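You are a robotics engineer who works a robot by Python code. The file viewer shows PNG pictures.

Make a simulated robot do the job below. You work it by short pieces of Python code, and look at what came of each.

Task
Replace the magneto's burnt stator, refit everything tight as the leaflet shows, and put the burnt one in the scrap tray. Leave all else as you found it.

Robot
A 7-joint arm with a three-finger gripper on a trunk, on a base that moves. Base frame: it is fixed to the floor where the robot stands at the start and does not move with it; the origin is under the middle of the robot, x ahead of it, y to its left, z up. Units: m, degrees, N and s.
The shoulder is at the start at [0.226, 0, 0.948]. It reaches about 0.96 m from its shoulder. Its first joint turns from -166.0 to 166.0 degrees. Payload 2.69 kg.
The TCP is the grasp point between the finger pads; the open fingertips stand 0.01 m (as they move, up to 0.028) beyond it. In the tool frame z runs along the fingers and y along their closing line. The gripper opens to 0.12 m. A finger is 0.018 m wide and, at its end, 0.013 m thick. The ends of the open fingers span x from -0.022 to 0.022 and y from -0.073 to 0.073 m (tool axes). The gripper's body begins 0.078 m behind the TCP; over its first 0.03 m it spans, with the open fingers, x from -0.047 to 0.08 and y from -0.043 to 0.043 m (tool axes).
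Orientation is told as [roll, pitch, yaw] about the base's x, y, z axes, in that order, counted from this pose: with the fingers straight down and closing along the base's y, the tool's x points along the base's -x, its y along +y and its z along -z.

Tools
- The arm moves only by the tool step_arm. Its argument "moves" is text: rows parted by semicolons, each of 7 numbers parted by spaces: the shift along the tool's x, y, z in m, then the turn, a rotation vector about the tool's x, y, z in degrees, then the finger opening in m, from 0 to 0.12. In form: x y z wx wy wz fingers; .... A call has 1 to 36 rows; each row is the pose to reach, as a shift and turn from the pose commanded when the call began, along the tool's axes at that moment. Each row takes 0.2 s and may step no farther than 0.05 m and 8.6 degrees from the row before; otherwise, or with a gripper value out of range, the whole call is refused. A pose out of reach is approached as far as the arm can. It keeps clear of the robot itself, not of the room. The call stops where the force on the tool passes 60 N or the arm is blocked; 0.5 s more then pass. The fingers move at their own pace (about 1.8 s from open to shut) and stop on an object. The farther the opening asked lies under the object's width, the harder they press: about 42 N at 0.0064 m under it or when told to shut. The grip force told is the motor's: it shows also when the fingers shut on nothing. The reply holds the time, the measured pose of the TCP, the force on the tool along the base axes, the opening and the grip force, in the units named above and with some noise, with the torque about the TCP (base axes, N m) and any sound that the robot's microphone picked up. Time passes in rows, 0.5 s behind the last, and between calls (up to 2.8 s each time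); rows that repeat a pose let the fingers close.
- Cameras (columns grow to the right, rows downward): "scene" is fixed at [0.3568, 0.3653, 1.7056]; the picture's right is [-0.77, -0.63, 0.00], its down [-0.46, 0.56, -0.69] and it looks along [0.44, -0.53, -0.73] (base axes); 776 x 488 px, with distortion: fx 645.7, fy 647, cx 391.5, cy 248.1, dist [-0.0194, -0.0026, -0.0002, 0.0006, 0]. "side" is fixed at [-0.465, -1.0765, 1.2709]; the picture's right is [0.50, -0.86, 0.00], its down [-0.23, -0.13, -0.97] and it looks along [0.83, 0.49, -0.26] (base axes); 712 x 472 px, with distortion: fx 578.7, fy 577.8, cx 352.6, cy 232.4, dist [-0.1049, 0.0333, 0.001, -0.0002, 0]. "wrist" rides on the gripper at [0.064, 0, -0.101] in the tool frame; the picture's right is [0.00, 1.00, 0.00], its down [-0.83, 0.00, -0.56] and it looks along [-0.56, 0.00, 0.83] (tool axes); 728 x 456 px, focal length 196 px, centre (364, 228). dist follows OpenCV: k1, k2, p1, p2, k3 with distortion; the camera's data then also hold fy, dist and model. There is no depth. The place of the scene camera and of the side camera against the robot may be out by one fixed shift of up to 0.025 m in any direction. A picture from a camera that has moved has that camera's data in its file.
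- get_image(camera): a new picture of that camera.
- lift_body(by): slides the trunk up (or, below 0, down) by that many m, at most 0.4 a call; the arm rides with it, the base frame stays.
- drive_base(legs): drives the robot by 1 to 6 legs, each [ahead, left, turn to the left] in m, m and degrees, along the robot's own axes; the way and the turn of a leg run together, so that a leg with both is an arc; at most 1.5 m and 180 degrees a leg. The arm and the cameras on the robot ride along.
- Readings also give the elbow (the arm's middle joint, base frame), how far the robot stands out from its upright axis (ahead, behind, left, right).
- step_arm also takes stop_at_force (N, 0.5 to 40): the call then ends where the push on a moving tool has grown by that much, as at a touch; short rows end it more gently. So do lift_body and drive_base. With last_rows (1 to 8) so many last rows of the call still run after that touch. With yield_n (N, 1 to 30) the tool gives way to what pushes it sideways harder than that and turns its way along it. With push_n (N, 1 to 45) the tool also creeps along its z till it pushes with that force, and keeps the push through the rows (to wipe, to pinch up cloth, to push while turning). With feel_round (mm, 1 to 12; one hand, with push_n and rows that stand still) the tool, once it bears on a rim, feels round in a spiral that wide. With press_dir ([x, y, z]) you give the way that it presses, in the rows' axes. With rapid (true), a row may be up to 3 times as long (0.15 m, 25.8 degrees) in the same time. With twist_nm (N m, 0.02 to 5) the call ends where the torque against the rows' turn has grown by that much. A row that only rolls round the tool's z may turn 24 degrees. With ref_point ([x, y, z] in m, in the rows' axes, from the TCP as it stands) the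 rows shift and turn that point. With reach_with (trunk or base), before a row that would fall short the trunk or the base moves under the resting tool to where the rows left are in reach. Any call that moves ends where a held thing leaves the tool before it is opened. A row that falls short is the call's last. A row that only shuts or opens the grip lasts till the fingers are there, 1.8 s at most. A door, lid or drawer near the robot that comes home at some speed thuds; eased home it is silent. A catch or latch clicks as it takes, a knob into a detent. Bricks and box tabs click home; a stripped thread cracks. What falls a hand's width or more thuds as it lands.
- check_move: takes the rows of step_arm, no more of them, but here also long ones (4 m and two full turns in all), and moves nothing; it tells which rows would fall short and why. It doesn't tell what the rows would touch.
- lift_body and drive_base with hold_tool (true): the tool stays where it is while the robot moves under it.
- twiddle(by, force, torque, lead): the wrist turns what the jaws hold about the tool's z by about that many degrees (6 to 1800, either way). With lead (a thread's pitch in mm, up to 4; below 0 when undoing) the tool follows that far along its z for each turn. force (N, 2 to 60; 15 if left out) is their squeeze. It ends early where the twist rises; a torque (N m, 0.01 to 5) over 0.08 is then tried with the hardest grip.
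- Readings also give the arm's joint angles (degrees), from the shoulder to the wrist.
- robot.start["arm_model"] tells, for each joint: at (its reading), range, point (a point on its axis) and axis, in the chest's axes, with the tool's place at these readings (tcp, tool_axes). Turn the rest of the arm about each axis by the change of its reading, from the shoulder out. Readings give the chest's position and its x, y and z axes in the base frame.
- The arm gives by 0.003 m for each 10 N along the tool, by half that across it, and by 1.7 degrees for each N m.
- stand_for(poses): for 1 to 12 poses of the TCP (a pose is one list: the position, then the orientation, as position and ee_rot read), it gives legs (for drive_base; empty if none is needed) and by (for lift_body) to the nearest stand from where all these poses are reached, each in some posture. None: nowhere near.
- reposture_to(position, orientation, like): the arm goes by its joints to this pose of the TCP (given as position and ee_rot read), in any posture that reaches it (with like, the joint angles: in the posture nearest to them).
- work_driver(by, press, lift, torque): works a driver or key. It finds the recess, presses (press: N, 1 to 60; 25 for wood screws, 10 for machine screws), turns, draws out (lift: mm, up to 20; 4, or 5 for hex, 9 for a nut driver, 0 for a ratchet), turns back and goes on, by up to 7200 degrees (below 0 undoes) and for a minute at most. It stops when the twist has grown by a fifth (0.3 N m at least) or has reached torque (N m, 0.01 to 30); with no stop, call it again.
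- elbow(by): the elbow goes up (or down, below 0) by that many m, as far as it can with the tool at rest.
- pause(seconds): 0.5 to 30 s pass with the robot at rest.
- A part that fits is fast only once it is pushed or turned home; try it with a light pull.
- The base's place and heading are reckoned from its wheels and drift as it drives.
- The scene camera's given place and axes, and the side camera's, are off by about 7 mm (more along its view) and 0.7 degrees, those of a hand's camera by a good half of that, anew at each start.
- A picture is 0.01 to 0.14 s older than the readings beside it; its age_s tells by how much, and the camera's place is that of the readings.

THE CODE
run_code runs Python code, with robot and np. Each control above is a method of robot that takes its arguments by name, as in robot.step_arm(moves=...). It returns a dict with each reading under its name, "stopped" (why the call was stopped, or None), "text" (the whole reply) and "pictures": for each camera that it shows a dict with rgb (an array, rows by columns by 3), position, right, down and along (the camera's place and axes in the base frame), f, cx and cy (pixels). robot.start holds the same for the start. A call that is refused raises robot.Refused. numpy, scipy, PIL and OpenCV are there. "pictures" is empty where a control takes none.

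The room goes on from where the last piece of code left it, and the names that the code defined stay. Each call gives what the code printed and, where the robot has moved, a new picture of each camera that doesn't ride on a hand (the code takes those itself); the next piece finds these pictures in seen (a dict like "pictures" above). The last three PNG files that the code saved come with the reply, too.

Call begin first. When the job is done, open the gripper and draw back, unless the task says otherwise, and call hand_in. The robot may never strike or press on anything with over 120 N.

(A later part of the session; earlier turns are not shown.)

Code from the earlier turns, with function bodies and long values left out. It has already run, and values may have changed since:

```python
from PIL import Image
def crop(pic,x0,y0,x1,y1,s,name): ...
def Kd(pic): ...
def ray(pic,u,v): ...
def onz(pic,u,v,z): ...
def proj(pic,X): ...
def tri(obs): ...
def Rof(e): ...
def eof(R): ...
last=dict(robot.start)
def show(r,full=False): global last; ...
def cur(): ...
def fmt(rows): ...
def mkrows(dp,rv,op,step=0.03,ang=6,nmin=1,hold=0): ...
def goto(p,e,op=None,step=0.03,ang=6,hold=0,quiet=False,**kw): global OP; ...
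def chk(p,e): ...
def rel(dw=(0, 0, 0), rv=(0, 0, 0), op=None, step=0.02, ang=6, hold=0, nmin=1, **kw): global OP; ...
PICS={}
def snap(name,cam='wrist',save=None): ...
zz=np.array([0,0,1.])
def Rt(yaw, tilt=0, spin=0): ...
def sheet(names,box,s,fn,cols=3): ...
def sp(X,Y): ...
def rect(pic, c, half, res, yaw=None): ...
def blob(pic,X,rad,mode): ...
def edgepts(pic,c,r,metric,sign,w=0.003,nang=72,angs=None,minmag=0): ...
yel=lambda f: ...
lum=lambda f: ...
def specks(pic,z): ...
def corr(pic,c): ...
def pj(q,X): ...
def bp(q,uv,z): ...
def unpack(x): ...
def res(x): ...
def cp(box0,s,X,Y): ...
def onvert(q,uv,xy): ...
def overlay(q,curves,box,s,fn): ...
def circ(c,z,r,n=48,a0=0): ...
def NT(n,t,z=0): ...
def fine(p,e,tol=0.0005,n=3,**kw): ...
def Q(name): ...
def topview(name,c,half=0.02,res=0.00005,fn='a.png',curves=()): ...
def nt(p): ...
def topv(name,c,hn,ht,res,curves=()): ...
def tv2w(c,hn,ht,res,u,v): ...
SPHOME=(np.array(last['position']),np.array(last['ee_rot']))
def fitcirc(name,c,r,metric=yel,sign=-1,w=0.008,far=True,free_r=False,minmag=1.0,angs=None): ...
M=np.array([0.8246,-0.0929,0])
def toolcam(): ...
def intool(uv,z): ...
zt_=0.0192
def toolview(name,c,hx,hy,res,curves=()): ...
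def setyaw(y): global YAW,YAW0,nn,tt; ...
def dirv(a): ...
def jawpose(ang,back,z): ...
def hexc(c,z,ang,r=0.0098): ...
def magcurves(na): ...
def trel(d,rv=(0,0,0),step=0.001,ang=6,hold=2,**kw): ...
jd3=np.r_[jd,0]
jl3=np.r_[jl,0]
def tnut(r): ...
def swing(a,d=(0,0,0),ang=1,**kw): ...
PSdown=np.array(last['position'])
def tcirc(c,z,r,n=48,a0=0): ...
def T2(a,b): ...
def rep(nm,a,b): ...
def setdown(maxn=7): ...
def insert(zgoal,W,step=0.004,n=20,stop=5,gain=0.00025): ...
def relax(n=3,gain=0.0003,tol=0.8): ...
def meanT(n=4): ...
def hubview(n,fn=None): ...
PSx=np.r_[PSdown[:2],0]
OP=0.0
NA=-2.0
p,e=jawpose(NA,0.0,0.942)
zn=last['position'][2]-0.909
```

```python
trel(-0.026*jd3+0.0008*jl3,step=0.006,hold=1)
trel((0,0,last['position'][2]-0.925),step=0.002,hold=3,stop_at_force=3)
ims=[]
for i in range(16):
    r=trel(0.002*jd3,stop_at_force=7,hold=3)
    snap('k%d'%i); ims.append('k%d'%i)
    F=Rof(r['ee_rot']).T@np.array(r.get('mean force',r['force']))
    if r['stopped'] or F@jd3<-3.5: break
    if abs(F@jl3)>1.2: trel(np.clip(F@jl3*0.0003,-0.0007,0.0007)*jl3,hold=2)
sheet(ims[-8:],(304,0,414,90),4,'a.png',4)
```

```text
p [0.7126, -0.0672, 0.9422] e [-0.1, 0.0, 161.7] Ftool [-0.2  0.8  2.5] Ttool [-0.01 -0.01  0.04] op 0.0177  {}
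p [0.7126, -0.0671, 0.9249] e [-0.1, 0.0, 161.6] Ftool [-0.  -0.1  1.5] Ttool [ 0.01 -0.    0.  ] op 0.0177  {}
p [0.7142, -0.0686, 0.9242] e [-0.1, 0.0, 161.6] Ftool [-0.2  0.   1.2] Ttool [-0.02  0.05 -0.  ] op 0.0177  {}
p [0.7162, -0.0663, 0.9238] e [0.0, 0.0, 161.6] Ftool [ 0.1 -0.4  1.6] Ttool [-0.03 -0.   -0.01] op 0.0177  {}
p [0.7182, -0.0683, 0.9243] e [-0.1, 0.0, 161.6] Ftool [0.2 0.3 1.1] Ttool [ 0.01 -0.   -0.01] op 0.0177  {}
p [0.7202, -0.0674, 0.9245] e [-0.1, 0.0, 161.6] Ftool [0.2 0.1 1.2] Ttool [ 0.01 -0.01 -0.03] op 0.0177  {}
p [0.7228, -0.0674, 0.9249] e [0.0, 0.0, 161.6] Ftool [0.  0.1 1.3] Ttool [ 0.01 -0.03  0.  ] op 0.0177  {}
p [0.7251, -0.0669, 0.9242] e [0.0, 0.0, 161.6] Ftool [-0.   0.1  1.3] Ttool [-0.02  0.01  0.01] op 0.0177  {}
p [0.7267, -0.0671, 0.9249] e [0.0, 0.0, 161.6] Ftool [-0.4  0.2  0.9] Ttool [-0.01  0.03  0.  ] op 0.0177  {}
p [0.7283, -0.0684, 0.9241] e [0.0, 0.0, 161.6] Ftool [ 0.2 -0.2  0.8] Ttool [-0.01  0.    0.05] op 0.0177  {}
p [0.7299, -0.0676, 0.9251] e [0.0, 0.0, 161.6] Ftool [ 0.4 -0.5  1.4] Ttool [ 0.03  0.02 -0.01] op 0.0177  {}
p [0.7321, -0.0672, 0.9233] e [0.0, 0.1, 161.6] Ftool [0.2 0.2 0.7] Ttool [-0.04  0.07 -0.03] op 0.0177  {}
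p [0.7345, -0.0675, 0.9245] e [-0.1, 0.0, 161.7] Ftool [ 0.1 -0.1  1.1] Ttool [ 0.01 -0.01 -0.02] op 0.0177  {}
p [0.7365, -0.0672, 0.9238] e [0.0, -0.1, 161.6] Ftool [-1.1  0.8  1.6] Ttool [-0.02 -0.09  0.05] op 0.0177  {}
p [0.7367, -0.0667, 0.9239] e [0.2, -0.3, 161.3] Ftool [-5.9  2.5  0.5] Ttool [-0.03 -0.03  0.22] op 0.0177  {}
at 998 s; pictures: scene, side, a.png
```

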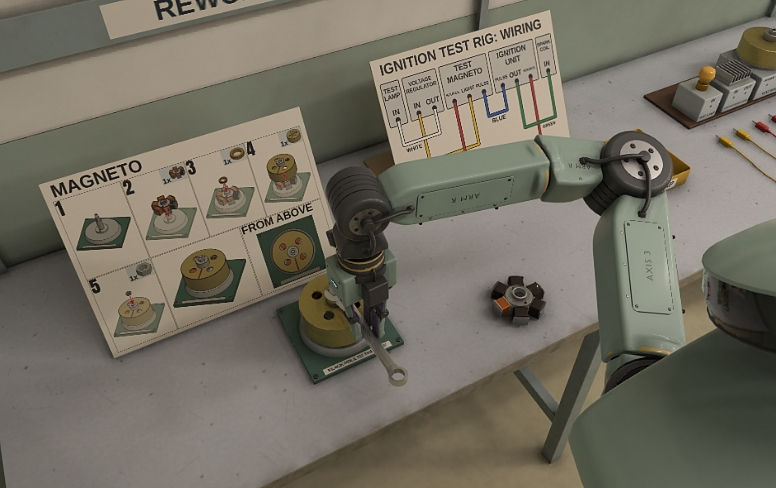

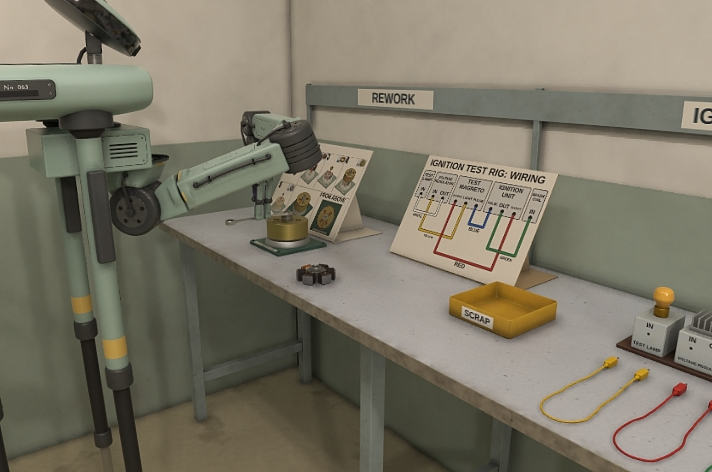

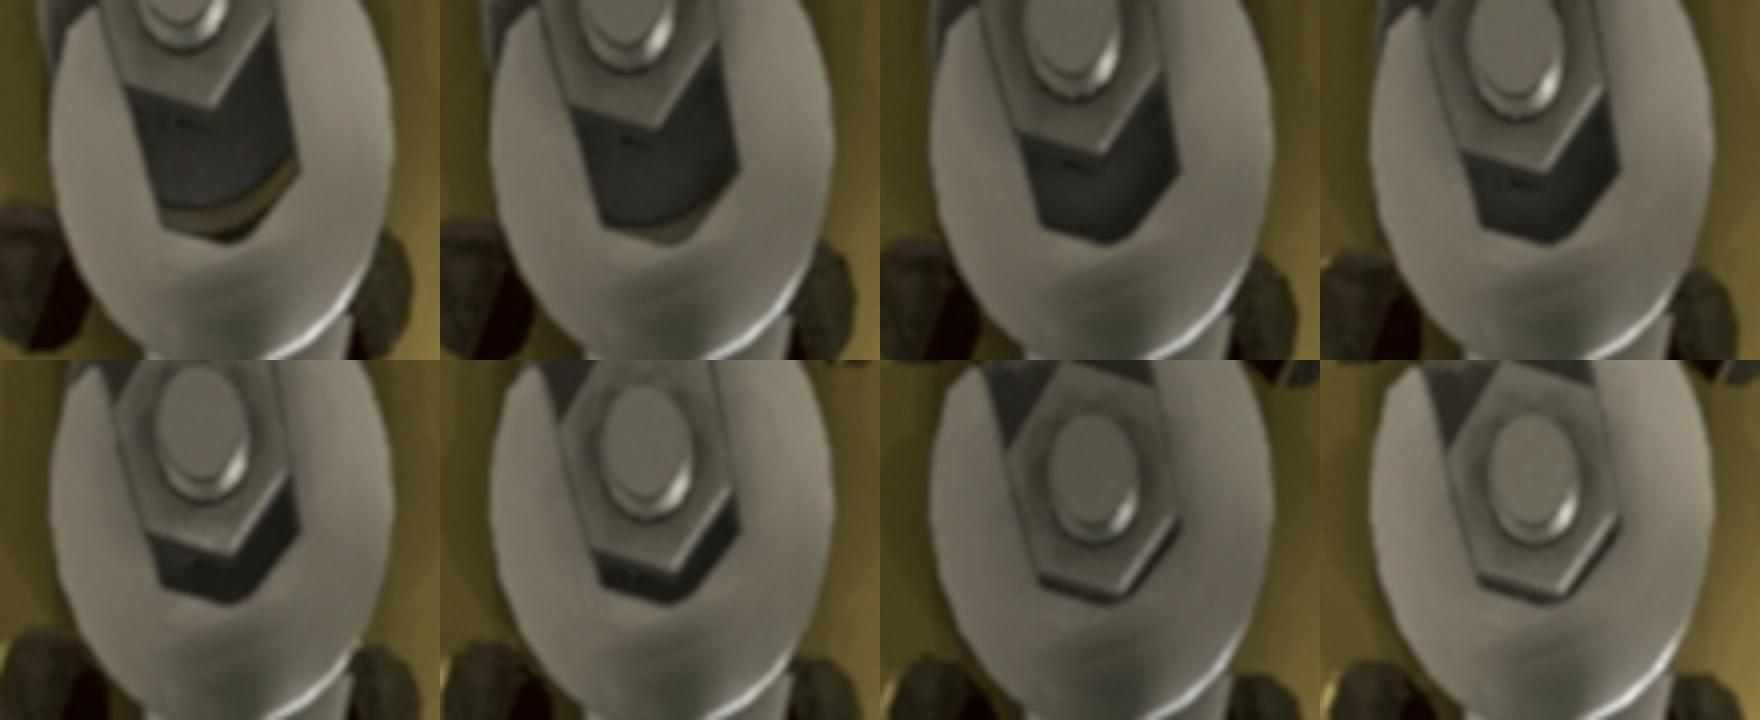

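```python
REF=[0.0913,-0.0038,0.023]
ims=[]; LOG2=[]
for i in range(14):
    R=cur()[1]; F=R.T@np.array(last['mean force']); T=R.T@np.array(last['torque'])
    tn=tnut(last)
    dy=float(np.clip((T[2]-0.3*tn)*0.002,-0.0008,0.0008)); dx=float(np.clip((F[0]+4)*0.0002,-0.0005,0.0005))
    r=swing(3 if tn>-1.4 else 1.5,d=(dx,dy,0),ang=0.75); snap('k%d'%i); ims.append('k%d'%i); LOG2.append((r['ee_rot'][2],tnut(r)))
    if r['stopped'] or tnut(r)<-2.05: break
sheet(ims[-4:],(294,0,434,330),3,'a.png',4)
```

```text
p [0.7378, -0.0634, 0.9249] e [0.4, 0.2, 159.0] Ftool [-4.6  4.3  0.7] Ttool [-0.1  -0.03 -0.28] op 0.0177  {}
     T about nut -0.66
p [0.7392, -0.0613, 0.9248] e [0.4, 0.2, 156.6] Ftool [-4.3  4.8 -0.1] Ttool [-0.13  0.01 -0.49] op 0.0177  {}
     T about nut -0.91
p [0.7406, -0.0553, 0.9246] e [0.6, 0.0, 153.4] Ftool [-5.7  8.6  0.7] Ttool [-0.15 -0.03 -0.37] op 0.0177  {}
     T about nut -1.13
p [0.7433, -0.0522, 0.9251] e [0.6, -0.1, 150.7] Ftool [-4.2  9.   2.2] Ttool [-0.15 -0.14 -0.62] op 0.0177  {}
     T about nut -1.42
p [0.7446, -0.0513, 0.9243] e [0.7, -0.2, 148.9] Ftool [-3.6 10.5  0.8] Ttool [-0.14 -0.1  -0.56] op 0.0186  {}
     T about nut -1.51
p [0.7453, -0.0495, 0.9245] e [0.9, -0.2, 147.8] Ftool [-3.6 12.2  1.9] Ttool [-0.12 -0.13 -0.56] op 0.0186  {}
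     T about nut -1.66
p [0.7457, -0.0458, 0.9242] e [0.8, 0.0, 146.3] Ftool [-5.4 12.5 -0.2] Ttool [-0.31 -0.05 -0.61] op 0.0186  {}
     T about nut -1.73
p [0.7465, -0.0436, 0.9233] e [0.9, 0.2, 145.0] Ftool [-2.7 13.3  0.1] Ttool [-0.33 -0.01 -0.68] op 0.0186  {}
     T about nut -1.88
p [0.7468, -0.0419, 0.9245] e [1.0, 0.1, 143.2] Ftool [-4.4 15.1  1. ] Ttool [-0.38 -0.04 -0.58] op 0.0186  {}
     T about nut -1.94
p [0.7486, -0.0406, 0.9255] e [0.9, 0.1, 141.9] Ftool [-4.8 14.8  1.6] Ttool [-0.37  0.04 -0.64] op 0.0186  {}
     T about nut -1.97
p [0.7503, -0.0393, 0.9237] e [1.0, 0.0, 140.6] Ftool [-2.2 14.3  2. ] Ttool [-0.29 -0.09 -0.71] op 0.0186  {}
     T about nut -2.01
p [0.7515, -0.036, 0.9238] e [1.1, 0.0, 138.8] Ftool [-2.7 14.   1.9] Ttool [-0.35 -0.09 -0.72] op 0.0186  {}
     T about nut -1.99
p [0.7536, -0.0343, 0.9246] e [1.2, 0.0, 137.8] Ftool [-3.1 18.4  1.9] Ttool [-0.34 -0.05 -0.97] op 0.0186  {}
     T about nut -2.64
at 1014 s; pictures: scene, side, a.png
```

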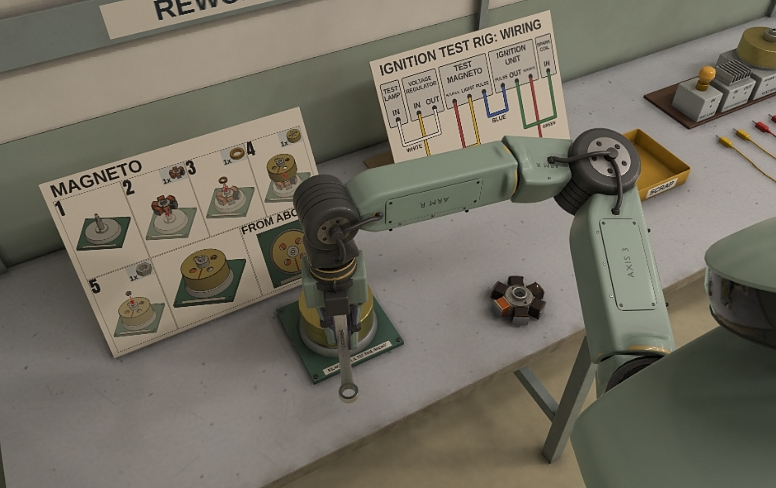

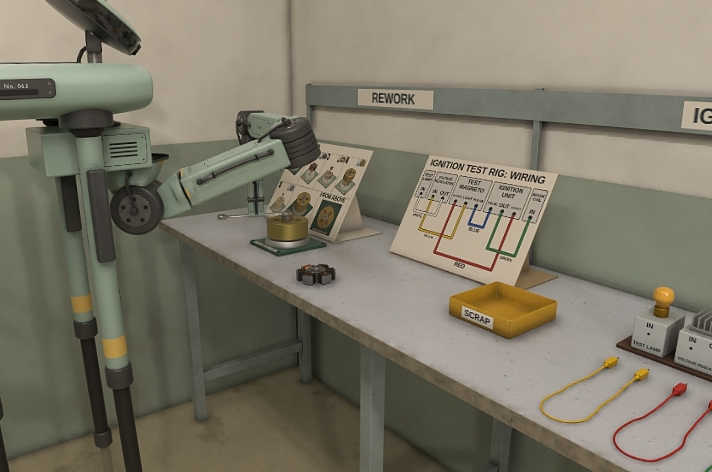

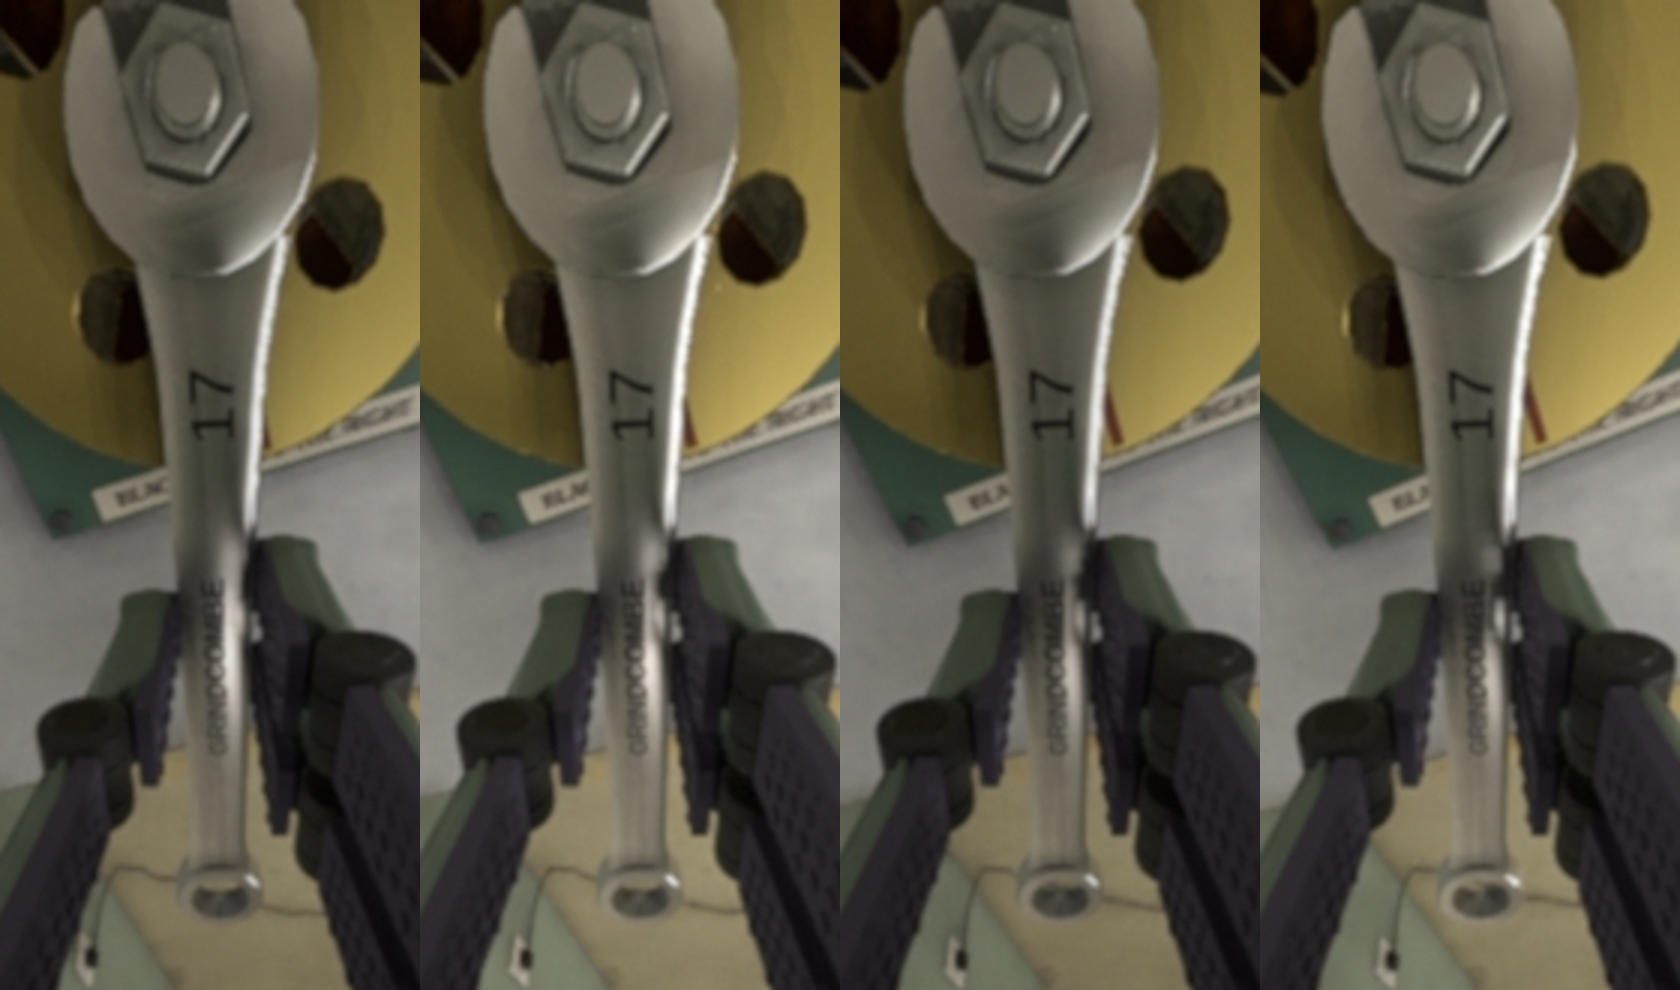

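```python
for i in range(8):
    R=cur()[1]; F=R.T@np.array(last['mean force']); T=R.T@np.array(last['torque'])
    tn=tnut(last)
    if abs(tn)<0.2 and abs(F@jl3)<2: break
    a=float(np.clip(tn*1.2,-1.5,1.5)) if abs(tn)>0.2 else 0
    dy=float(np.clip((F@jl3)*0.00012,-0.0012,0.0012))
    r=swing(a,d=(0,dy,0),ang=0.75)
trel(-0.028*jd3+np.array([0,0,-0.0005]),step=0.002,stop_at_force=12)
```

```text
p [0.7534, -0.0347, 0.9247] e [1.1, 0.0, 138.3] Ftool [-4.6 10.7  2.5] Ttool [-0.34 -0.06 -0.35] op 0.0186  {}
     T about nut -1.31
p [0.7529, -0.0348, 0.9248] e [0.5, 0.0, 138.7] Ftool [-4.3  3.3  0.7] Ttool [-0.14 -0.02  0.12] op 0.0178  {}
     T about nut -0.17
p [0.7303, -0.024, 0.9255] e [0.1, 0.0, 139.1] Ftool [-0.4  0.   1.3] Ttool [ 0.02 -0.02 -0.  ] op 0.0178  {}
at 1020 s; pictures: scene, side
```

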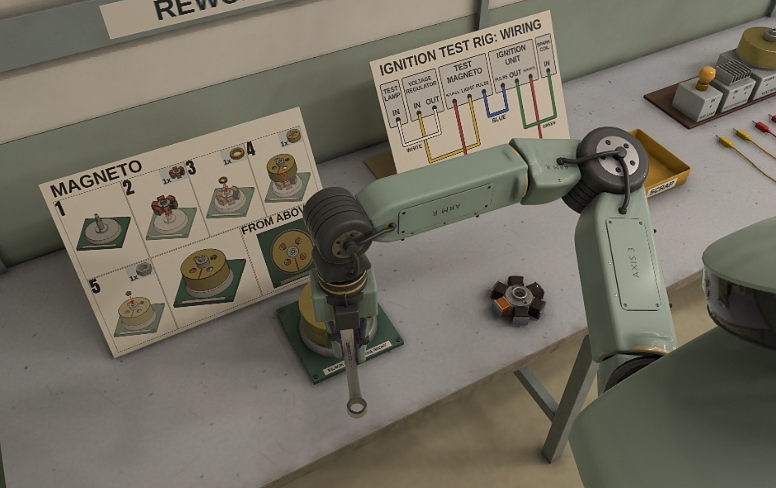

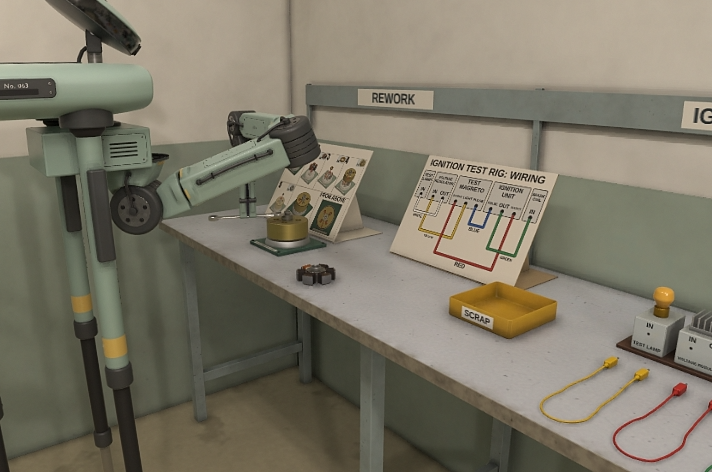

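```python
print(OP, cur())
r=rel([0,0,0.10])
```

```text
0.0 (array([ 0.7303, -0.024 ,  0.9255]), array([[ 0.7559, -0.6547, -0.0011],
       [-0.6547, -0.7559, -0.0013],
       [ 0.    ,  0.0017, -1.    ]]))
t 1021.4 p [0.7282, -0.0252, 1.0254] e [0.1, -0.1, 139.1] F [0.5, 0.8, -1.6] T [0.02, 0.02, 0.03] op 0.0178 ff 42.2 stopped None
    {"joints allow a turn about the tool's z of": [70.0, -280.0]}
at 1021 s; pictures: scene, side
```

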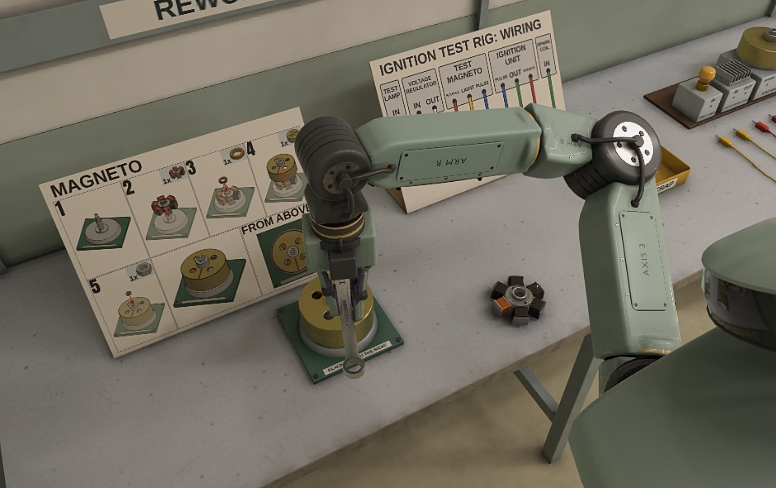

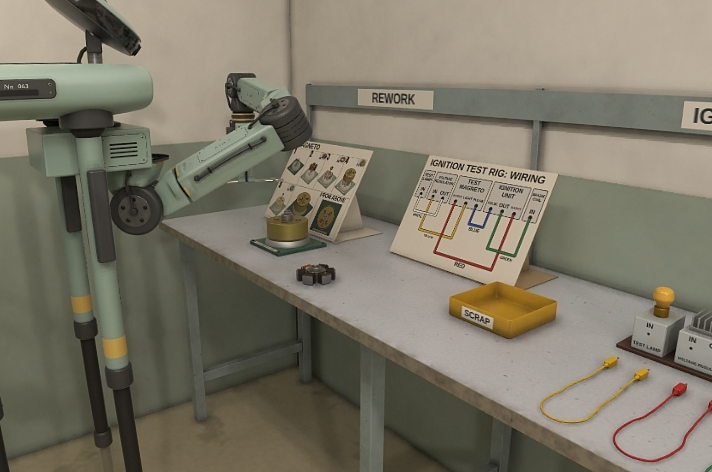

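```python
print(nt(cur()[0]), SPHOME)
p=NT(0.72,0.10,1.05)
print(p)
r=goto(p,[0,0,139.1])
r=rel([0,0,0],[0,0,115.7])
print(r['text'])
snap('w0',save='w0.png')
from PIL import Image
Image.fromarray(PICS['sp_home']['rgb']).save('ref_sp.png')
Image.fromarray(PICS['s_home']['rgb']).save('ref_s.png')
```

```text
[0.6893 0.2362 1.0254] (array([ 0.7623, -0.9217,  0.8301]), array([   0. ,   -0.1, -105.2]))
[ 0.7083 -0.1634  1.05  ]
t 1022.9 p [0.7088, -0.1629, 1.0503] e [0.1, 0.0, 139.1] F [0.4, 0.4, -1.4] T [0.01, -0.01, 0.04] op 0.0178 ff 42.4 stopped None
    {"joints allow a turn about the tool's z of": [90.0, -260.0]}
t 1026.8 p [0.7083, -0.1647, 1.0496] e [0.0, -0.2, 45.9] F [-0.3, -0.2, -1.6] T [-0.03, 0.0, -0.02] op 0.0178 ff 42.1 stopped None
    {'out of reach, approached as far as the arm can': 'row 17 (row 17: joint 2, 7 at its end (1 is at the shoulder); short by 0.001 m and 5.0 degrees)', "joints allow a turn about the tool's z of": [0.0, -350.0]}
time: 1026.8
position: [0.7083, -0.1647, 1.0496]
ee_rot: [0.0, -0.2, 45.9]
force: [-0.3, -0.2, -1.6]
torque: [-0.03, 0.0, -0.02]
opening: 0.0178
finger_force: 42.1
joint angles: [58.2, 123.7, -68.3, 108.7, -51.1, 96.3, 172.3]
elbow: [0.4128, -0.3609, 1.2213]
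out of reach, approached as far as the arm can: row 17 (row 17: joint 2, 7 at its end (1 is at the shoulder); short by 0.001 m and 5.0 degrees)
joints allow a turn about the tool's z of: [0.0, -350.0]
trunk travel left (down, up): [-0.588, 0.025]
robot x, y, heading: [0.1167, 0.0021, -21.2]
stands out: [0.662, 0.306, 0.306, 0.306]
chest position: [0.2326, -0.0429, 1.0122]
chest axes: [[0.9313, -0.3641, -0.0001], [0.3641, 0.9313, 0.0], [0.0001, 0.0, 1.0]]
at 1027 s; pictures: scene, side, w0.png, ref_sp.png, ref_s.png
```

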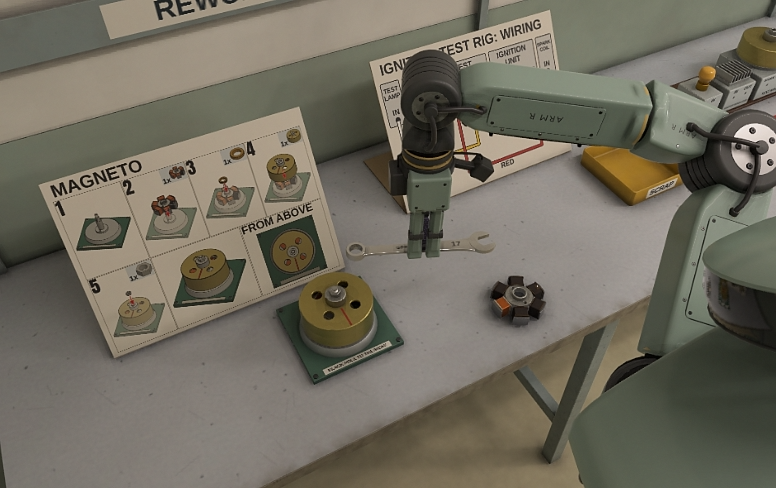

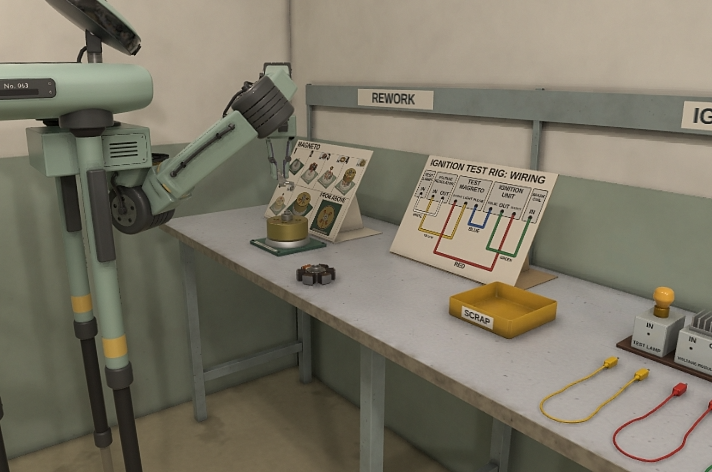

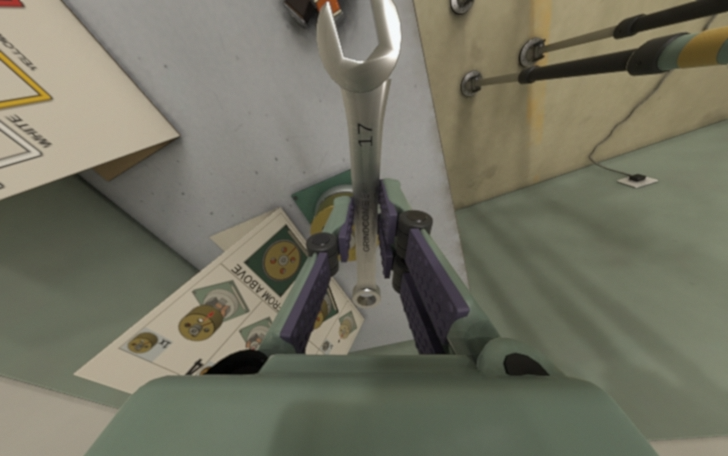

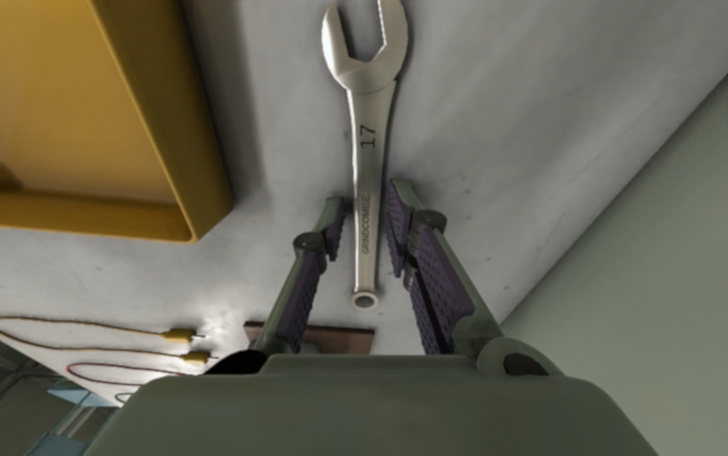

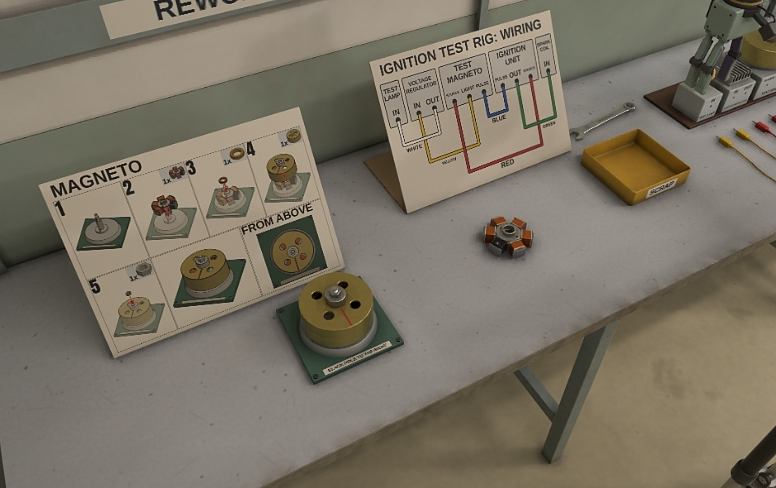

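```python
r=rel([0,0,0],[0,0,-104],ang=8)
r=rel([0,0,0],[0,0,-104],ang=8)
r=goto(NT(0.72,0.10,1.05),[0,0,-105.2])
print(r['text'])
```

```text
t 1029.9 p [0.7083, -0.165, 1.0497] e [0.0, 0.1, 149.5] F [-0.4, 0.0, -0.7] T [0.01, -0.01, 0.01] op 0.0178 ff 41.6 stopped None
    {"joints allow a turn about the tool's z of": [100.0, -250.0]}
t 1032.9 p [0.7082, -0.1648, 1.0489] e [-0.1, 0.0, -106.3] F [0.0, -0.3, -0.3] T [0.0, 0.02, 0.04] op 0.0178 ff 42.1 stopped None
    {"joints allow a turn about the tool's z of": [200.0, -140.0]}
t 1033.4 p [0.7084, -0.1634, 1.0504] e [-0.1, -0.1, -105.4] F [0.8, 0.2, -0.7] T [-0.01, 0.05, 0.0] op 0.0178 ff 41.6 stopped None
    {"joints allow a turn about the tool's z of": [200.0, -140.0]}
time: 1033.4
position: [0.7084, -0.1634, 1.0504]
ee_rot: [-0.1, -0.1, -105.4]
force: [0.8, 0.2, -0.7]
torque: [-0.01, 0.05, 0.0]
opening: 0.0178
finger_force: 41.6
joint angles: [50.6, 110.4, -60.8, 108.3, -59.8, 109.1, -27.8]
elbow: [0.4581, -0.3857, 1.1513]
joints allow a turn about the tool's z of: [200.0, -140.0]
trunk travel left (down, up): [-0.588, 0.025]
robot x, y, heading: [0.1167, 0.0021, -21.2]
stands out: [0.66, 0.306, 0.306, 0.306]
chest position: [0.2341, -0.0433, 1.0106]
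chest axes: [[0.9313, -0.3641, -0.0001], [0.3641, 0.9313, -0.0001], [0.0001, 0.0001, 1.0]]
at 1033 s; pictures: scene, side
```

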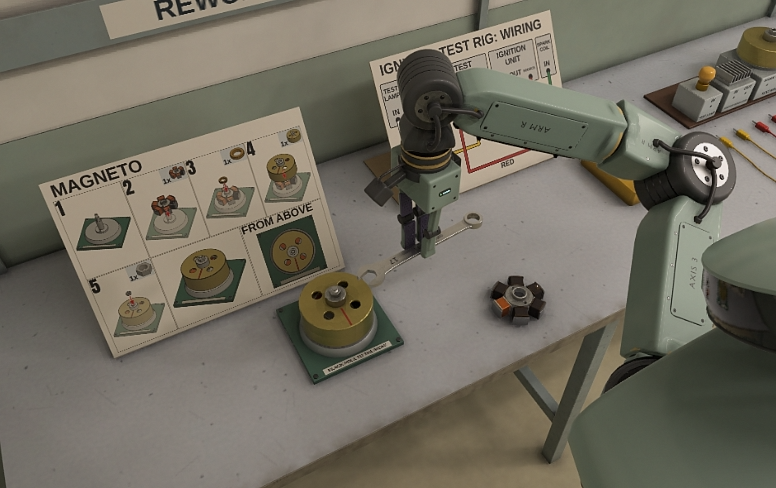

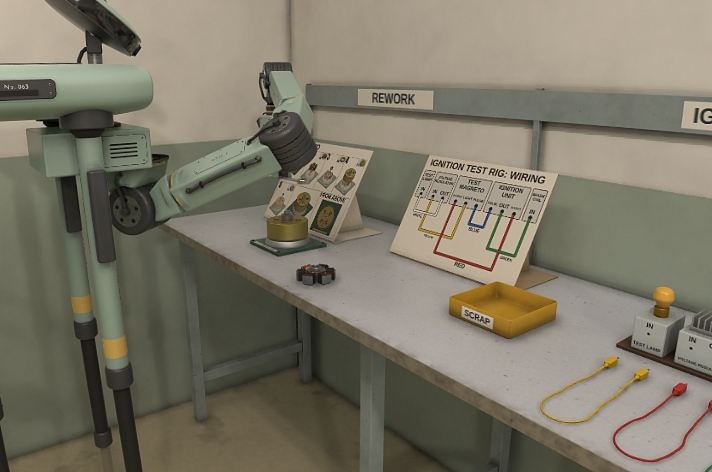

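```python
r=robot.drive_base(legs=[[0,-0.68,0]]); last=r; show(r); print(r['text'])
snap('d1',save='d1.png')
```

```text
t 1038.9 p [0.4647, -0.7875, 1.0514] e [0.0, -0.1, -104.5] F [-0.3, -0.2, -1.0] T [0.03, -0.01, 0.0] op 0.0178 ff 42.2 stopped None
time: 1038.9
position: [0.4647, -0.7875, 1.0514]
ee_rot: [0.0, -0.1, -104.5]
force: [-0.3, -0.2, -1.0]
torque: [0.03, -0.01, 0.0]
opening: 0.0178
finger_force: 42.2
joint angles: [50.6, 110.4, -60.7, 108.3, -59.7, 109.1, -27.7]
elbow: [0.2197, -1.0144, 1.1511]
trunk travel left (down, up): [-0.587, 0.026]
robot x, y, heading: [-0.132, -0.6351, -20.6]
stands out: [0.66, 0.306, 0.306, 0.306]
chest position: [-0.012, -0.676, 1.0112]
chest axes: [[0.9371, -0.3489, -0.0001], [0.3489, 0.9371, 0.0004], [0.0, -0.0004, 1.0]]
at 1039 s; pictures: scene, side, d1.png
```

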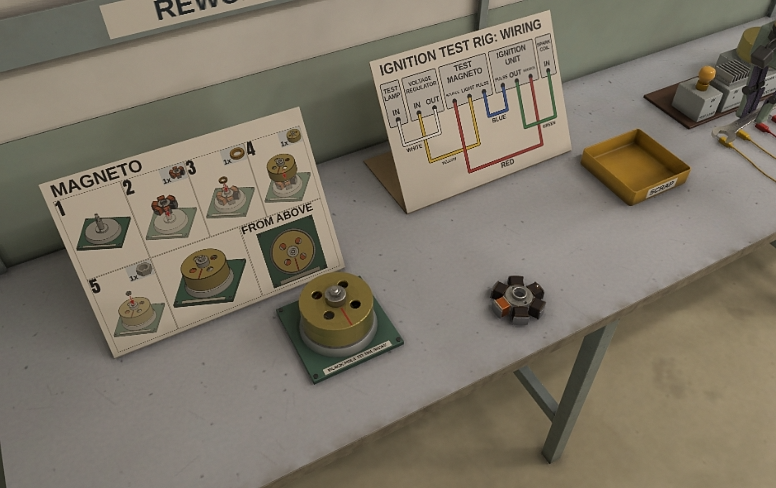

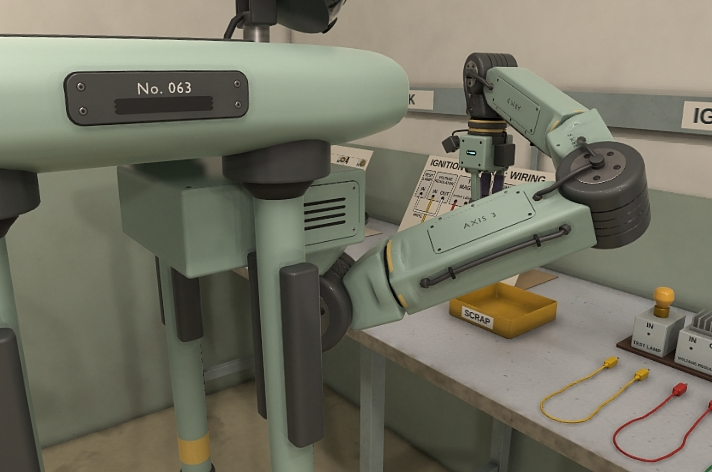

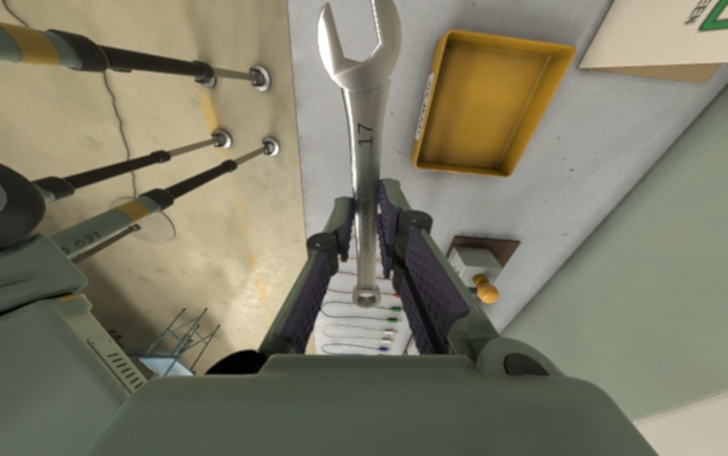

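```python
q=Q('d1')
for nm,u,v,z in [('card corner',578,68,0.803),('edge1',288,10,0.803),('edge2',305,230,0.803),('rig corner',520,240,0.812),('tray a',446,31,0.84),('tray b',577,46,0.84),('tray c',510,176,0.84),('tray d',416,165,0.84)]:
    p=onz(q,u,v,z); print(nm,np.round(p,4),nt(p))
print(list(PICS.keys()))
crop(PICS['d1'],380,0,728,320,3,'c1.png')
Image.fromarray(PICS['sp4']['rgb']).save('ref_sp4.png')
for k in PICS:
    if k.startswith('sp'): print(k, np.round(PICS[k]['position'],3))
```

```text
card corner [ 0.7736 -0.7648  0.803 ] [ 0.9955 -0.4385  0.803 ]
edge1 [ 0.4108 -0.6141  0.803 ] [ 0.6029 -0.4271  0.803 ]
edge2 [ 0.296  -0.9234  0.803 ] [ 0.606  -0.7571  0.803 ]
rig corner [ 0.7428 -1.0579  0.812 ] [ 1.0714 -0.7233  0.812 ]
tray a [ 0.5858 -0.6858  0.84  ] [ 0.7919 -0.4318  0.84  ]
tray b [ 0.7347 -0.7374  0.84  ] [ 0.9494 -0.4268  0.84  ]
tray c [ 0.6822 -0.8857  0.84  ] [ 0.9533 -0.584   0.84  ]
tray d [ 0.5364 -0.8301  0.84  ] [ 0.7973 -0.5841  0.84  ]
['m1', 'leaf1', 'leaf2', 'leaf3', 'm2', 'c0', 'c1', 'c2', 'c3', 'c4', 'c5', 'c6', 'c7', 'd0', 'd1', 'd2', 'd3', 'd4', 'd5', 'd6', 'f24', 'f24t', 'n0', 'n1', 'n2', 'n3', 'n4', 'nn0', 'nn1', 'nn2', 'nn3', 'nn4', 'nn5', 'nn6', 'nn7', 'n5', 'n6', 's1', 'sd1', 's_home', 'sp0', 'sp1', 'sp2', 'sp3', 'sp4', 'sp_home', 'sp5', 'sp6', 'r0', 'j0', 'j1', 'j2', 'k0', 'k1', 'k2', 'k3', 'k4', 'k5', 'k6', 'k7', 'k8', 'k9', 'k10', 'k11', 'ps0', 'ps1', 'u0', 'u1', 'u2', 'u3', 'u4', 'u5', 'u6', 'u7', 'v0', 'v1', 'v2', 'rl0', 'rl1', 'rl2', 'rl3', 'rl4', 'rl5', 'rl6', 'rl7', 'rl8', 'rl9', 'rl10', 'sd2', 'rdown', 'w0', 'w1', 'x0', 'g0', 'g1', 'g2', 'g3', 'g4', 'g5', 'g6', 'g7', 'g8', 'y0', 'y1', 'z0', 'z1', 'z2', 'z3', 'z4', 'z5', 'z6', 'z7', 'z8', 'z9', 'z10', 'z11', 'z12', 'z13', 'z14', 'z15', 'sd3', 'b0', 'ns0', 'sh0', 'ns1',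 'ns2', 'ns3', 'ns4', 'ns5', 'ns6', 'h0', 'h1', 'h2', 'h3', 'h4', 'h5', 'w2', 't0', 't1', 't2', 't3', 't4', 'q0', 'q1', 'q2', 'q3', 'q4', 'q5', 'q6', 'q7', 'q8', 'ps2', 'ps3', 'j3', 'k12']
sp0 [ 0.705 -0.936  1.03 ]
sp1 [ 0.702 -1.001  0.94 ]
sp2 [ 0.729 -0.912  0.942]
sp3 [ 0.754 -0.913  0.951]
sp4 [ 0.778 -0.86   0.951]
sp_home [ 0.777 -0.859  0.929]
sp5 [ 0.778 -0.858  0.931]
sp6 [ 0.778 -0.857  0.96 ]
at 1039 s; pictures: c1.png, ref_sp4.png
```

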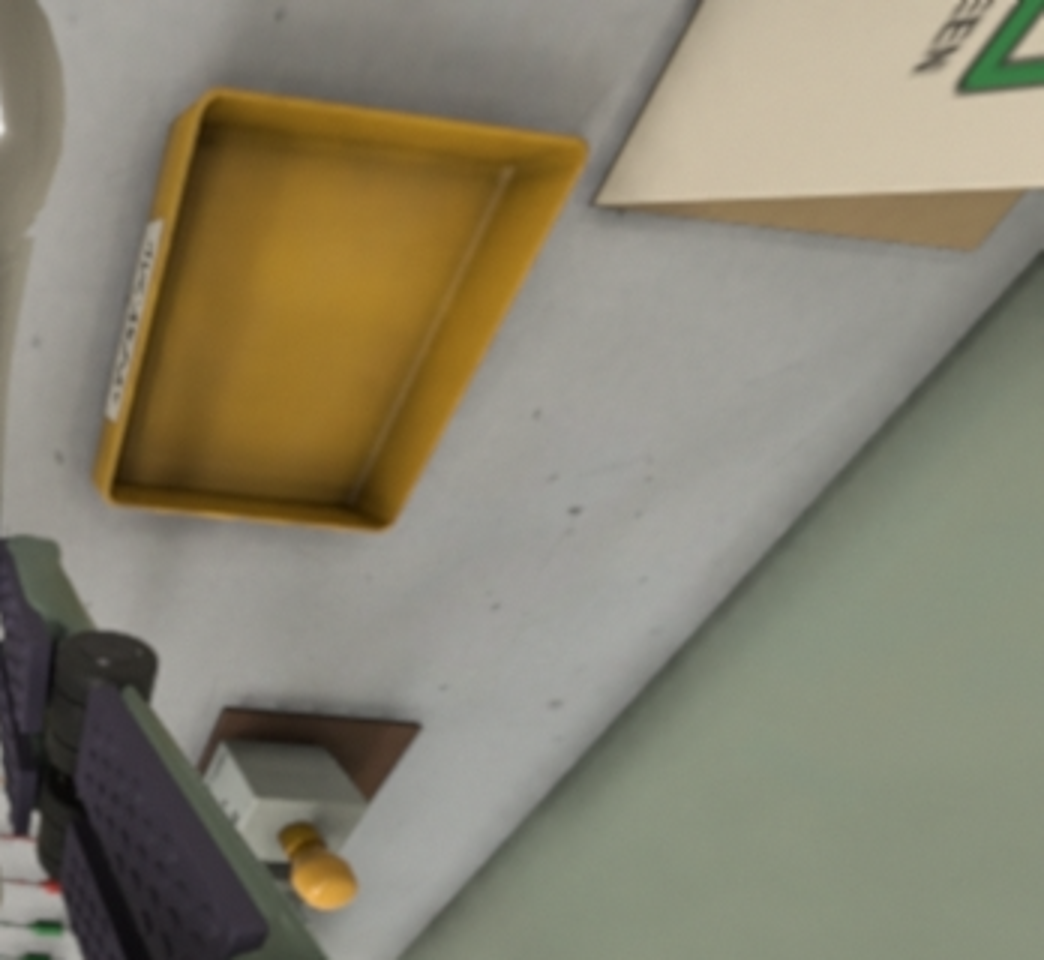

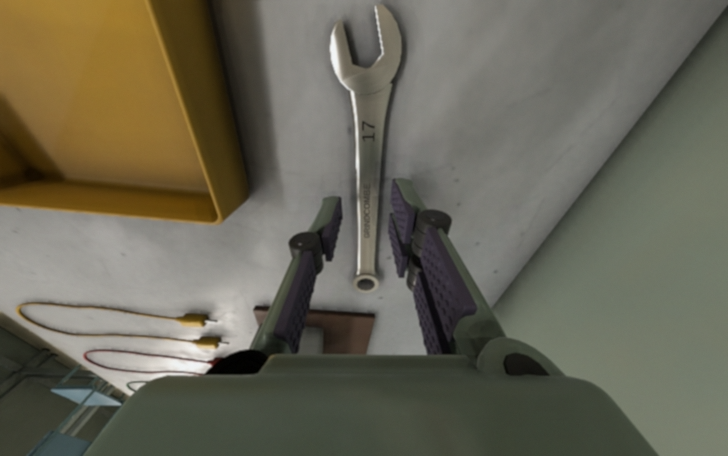

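```python
r=robot.drive_base(legs=[[0.13,0,0]]); last=r; show(r); print(r['text'])
snap('d2',save='d2.png')
print(nt(cur()[0]))
for z in (1.0,0.9,0.83):
    print(chk(NT(1.047,-0.60,z),[0,0,-103.6]))
```

```text
t 1040.4 p [0.5858, -0.8326, 1.0501] e [0.0, -0.2, -104.5] F [0.2, 0.3, -0.8] T [-0.02, 0.05, -0.01] op 0.0178 ff 41.9 stopped None
time: 1040.4
position: [0.5858, -0.8326, 1.0501]
ee_rot: [0.0, -0.2, -104.5]
force: [0.2, 0.3, -0.8]
torque: [-0.02, 0.05, -0.01]
opening: 0.0178
finger_force: 41.9
joint angles: [50.6, 110.5, -60.7, 108.3, -59.8, 109.1, -27.7]
elbow: [0.339, -1.0597, 1.1516]
trunk travel left (down, up): [-0.587, 0.026]
robot x, y, heading: [-0.012, -0.6776, -20.0]
stands out: [0.66, 0.306, 0.306, 0.306]
chest position: [0.1092, -0.7225, 1.0112]
chest axes: [[0.9372, -0.3488, -0.0006], [0.3488, 0.9372, -0.0001], [0.0006, -0.0002, 1.0]]
[ 0.8443 -0.5688  1.0501]
every row is in reach
None
every row is in reach
None
every row is in reach
None
at 1040 s; pictures: scene, side, d2.png
```

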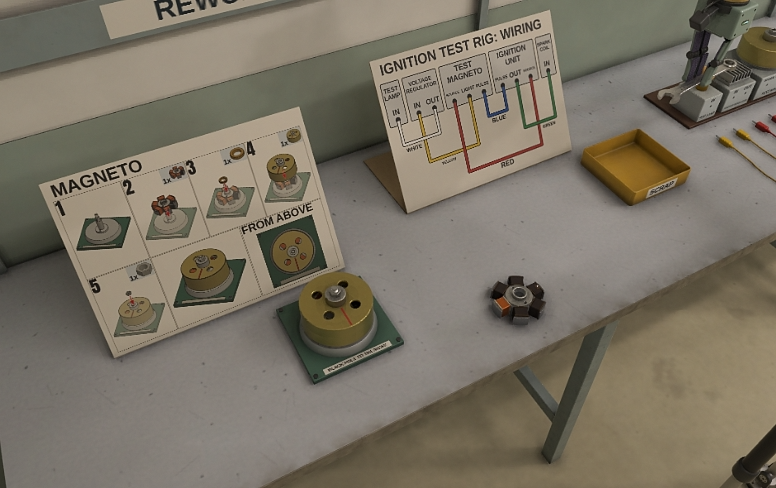

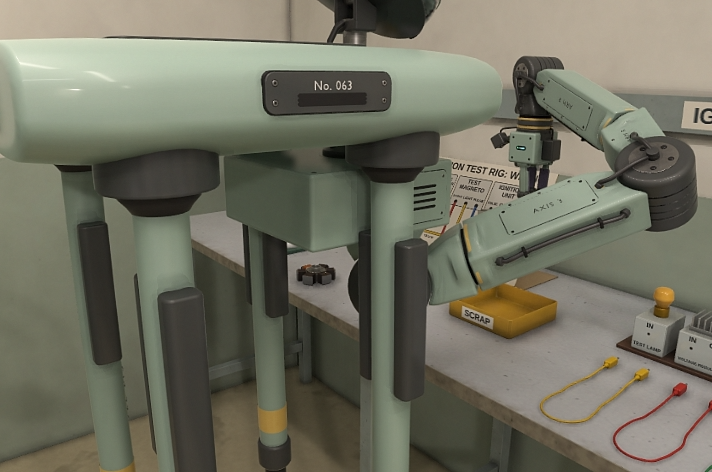

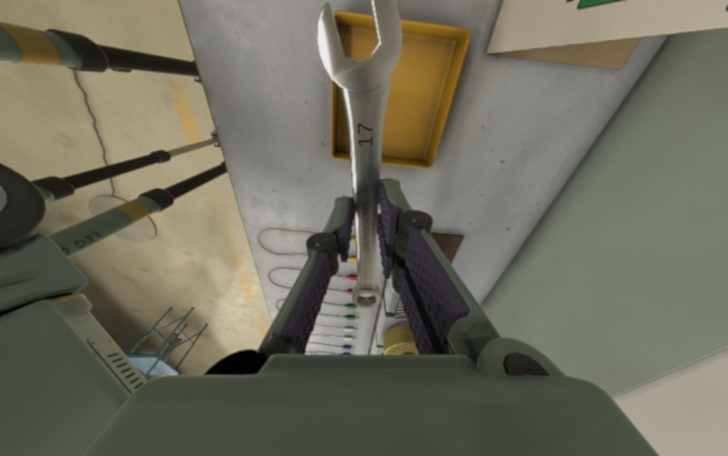

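```python
r=goto(NT(0.93,-0.59,1.0),[0,0,-103.6],step=0.02,stop_at_force=8)
r=goto(NT(1.035,-0.59,0.93),[0,0,-103.6],step=0.02,stop_at_force=8)
print(r['text'])
snap('d3',save='d3.png')
Image.fromarray(PICS['sp0']['rgb']).save('ref_sp0.png')
```

```text
t 1045.1 p [0.6588, -0.8829, 0.9999] e [-0.2, 0.2, -103.6] F [0.3, -0.6, -1.7] T [-0.02, -0.01, -0.01] op 0.0178 ff 42.0 stopped None
    {"joints allow a turn about the tool's z of": [220.0, -130.0]}
t 1050.8 p [0.758, -0.9202, 0.9307] e [0.1, 0.0, -103.6] F [0.1, -0.1, -1.2] T [-0.01, 0.01, -0.01] op 0.0178 ff 41.7 stopped None
    {"joints allow a turn about the tool's z of": [230.0, -120.0]}
time: 1050.8
position: [0.758, -0.9202, 0.9307]
ee_rot: [0.1, 0.0, -103.6]
force: [0.1, -0.1, -1.2]
torque: [-0.01, 0.01, -0.01]
opening: 0.0178
finger_force: 41.7
joint angles: [37.1, 103.2, -82.3, 79.8, -78.4, 99.7, -52.2]
elbow: [0.4191, -1.0343, 1.0982]
joints allow a turn about the tool's z of: [230.0, -120.0]
trunk travel left (down, up): [-0.587, 0.026]
robot x, y, heading: [-0.0115, -0.6778, -20.0]
stands out: [0.853, 0.306, 0.306, 0.306]
chest position: [0.1094, -0.7217, 1.0119]
chest axes: [[0.9372, -0.3488, -0.0001], [0.3488, 0.9372, 0.0], [0.0001, 0.0, 1.0]]
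at 1051 s; pictures: scene, side, d3.png, ref_sp0.png
```

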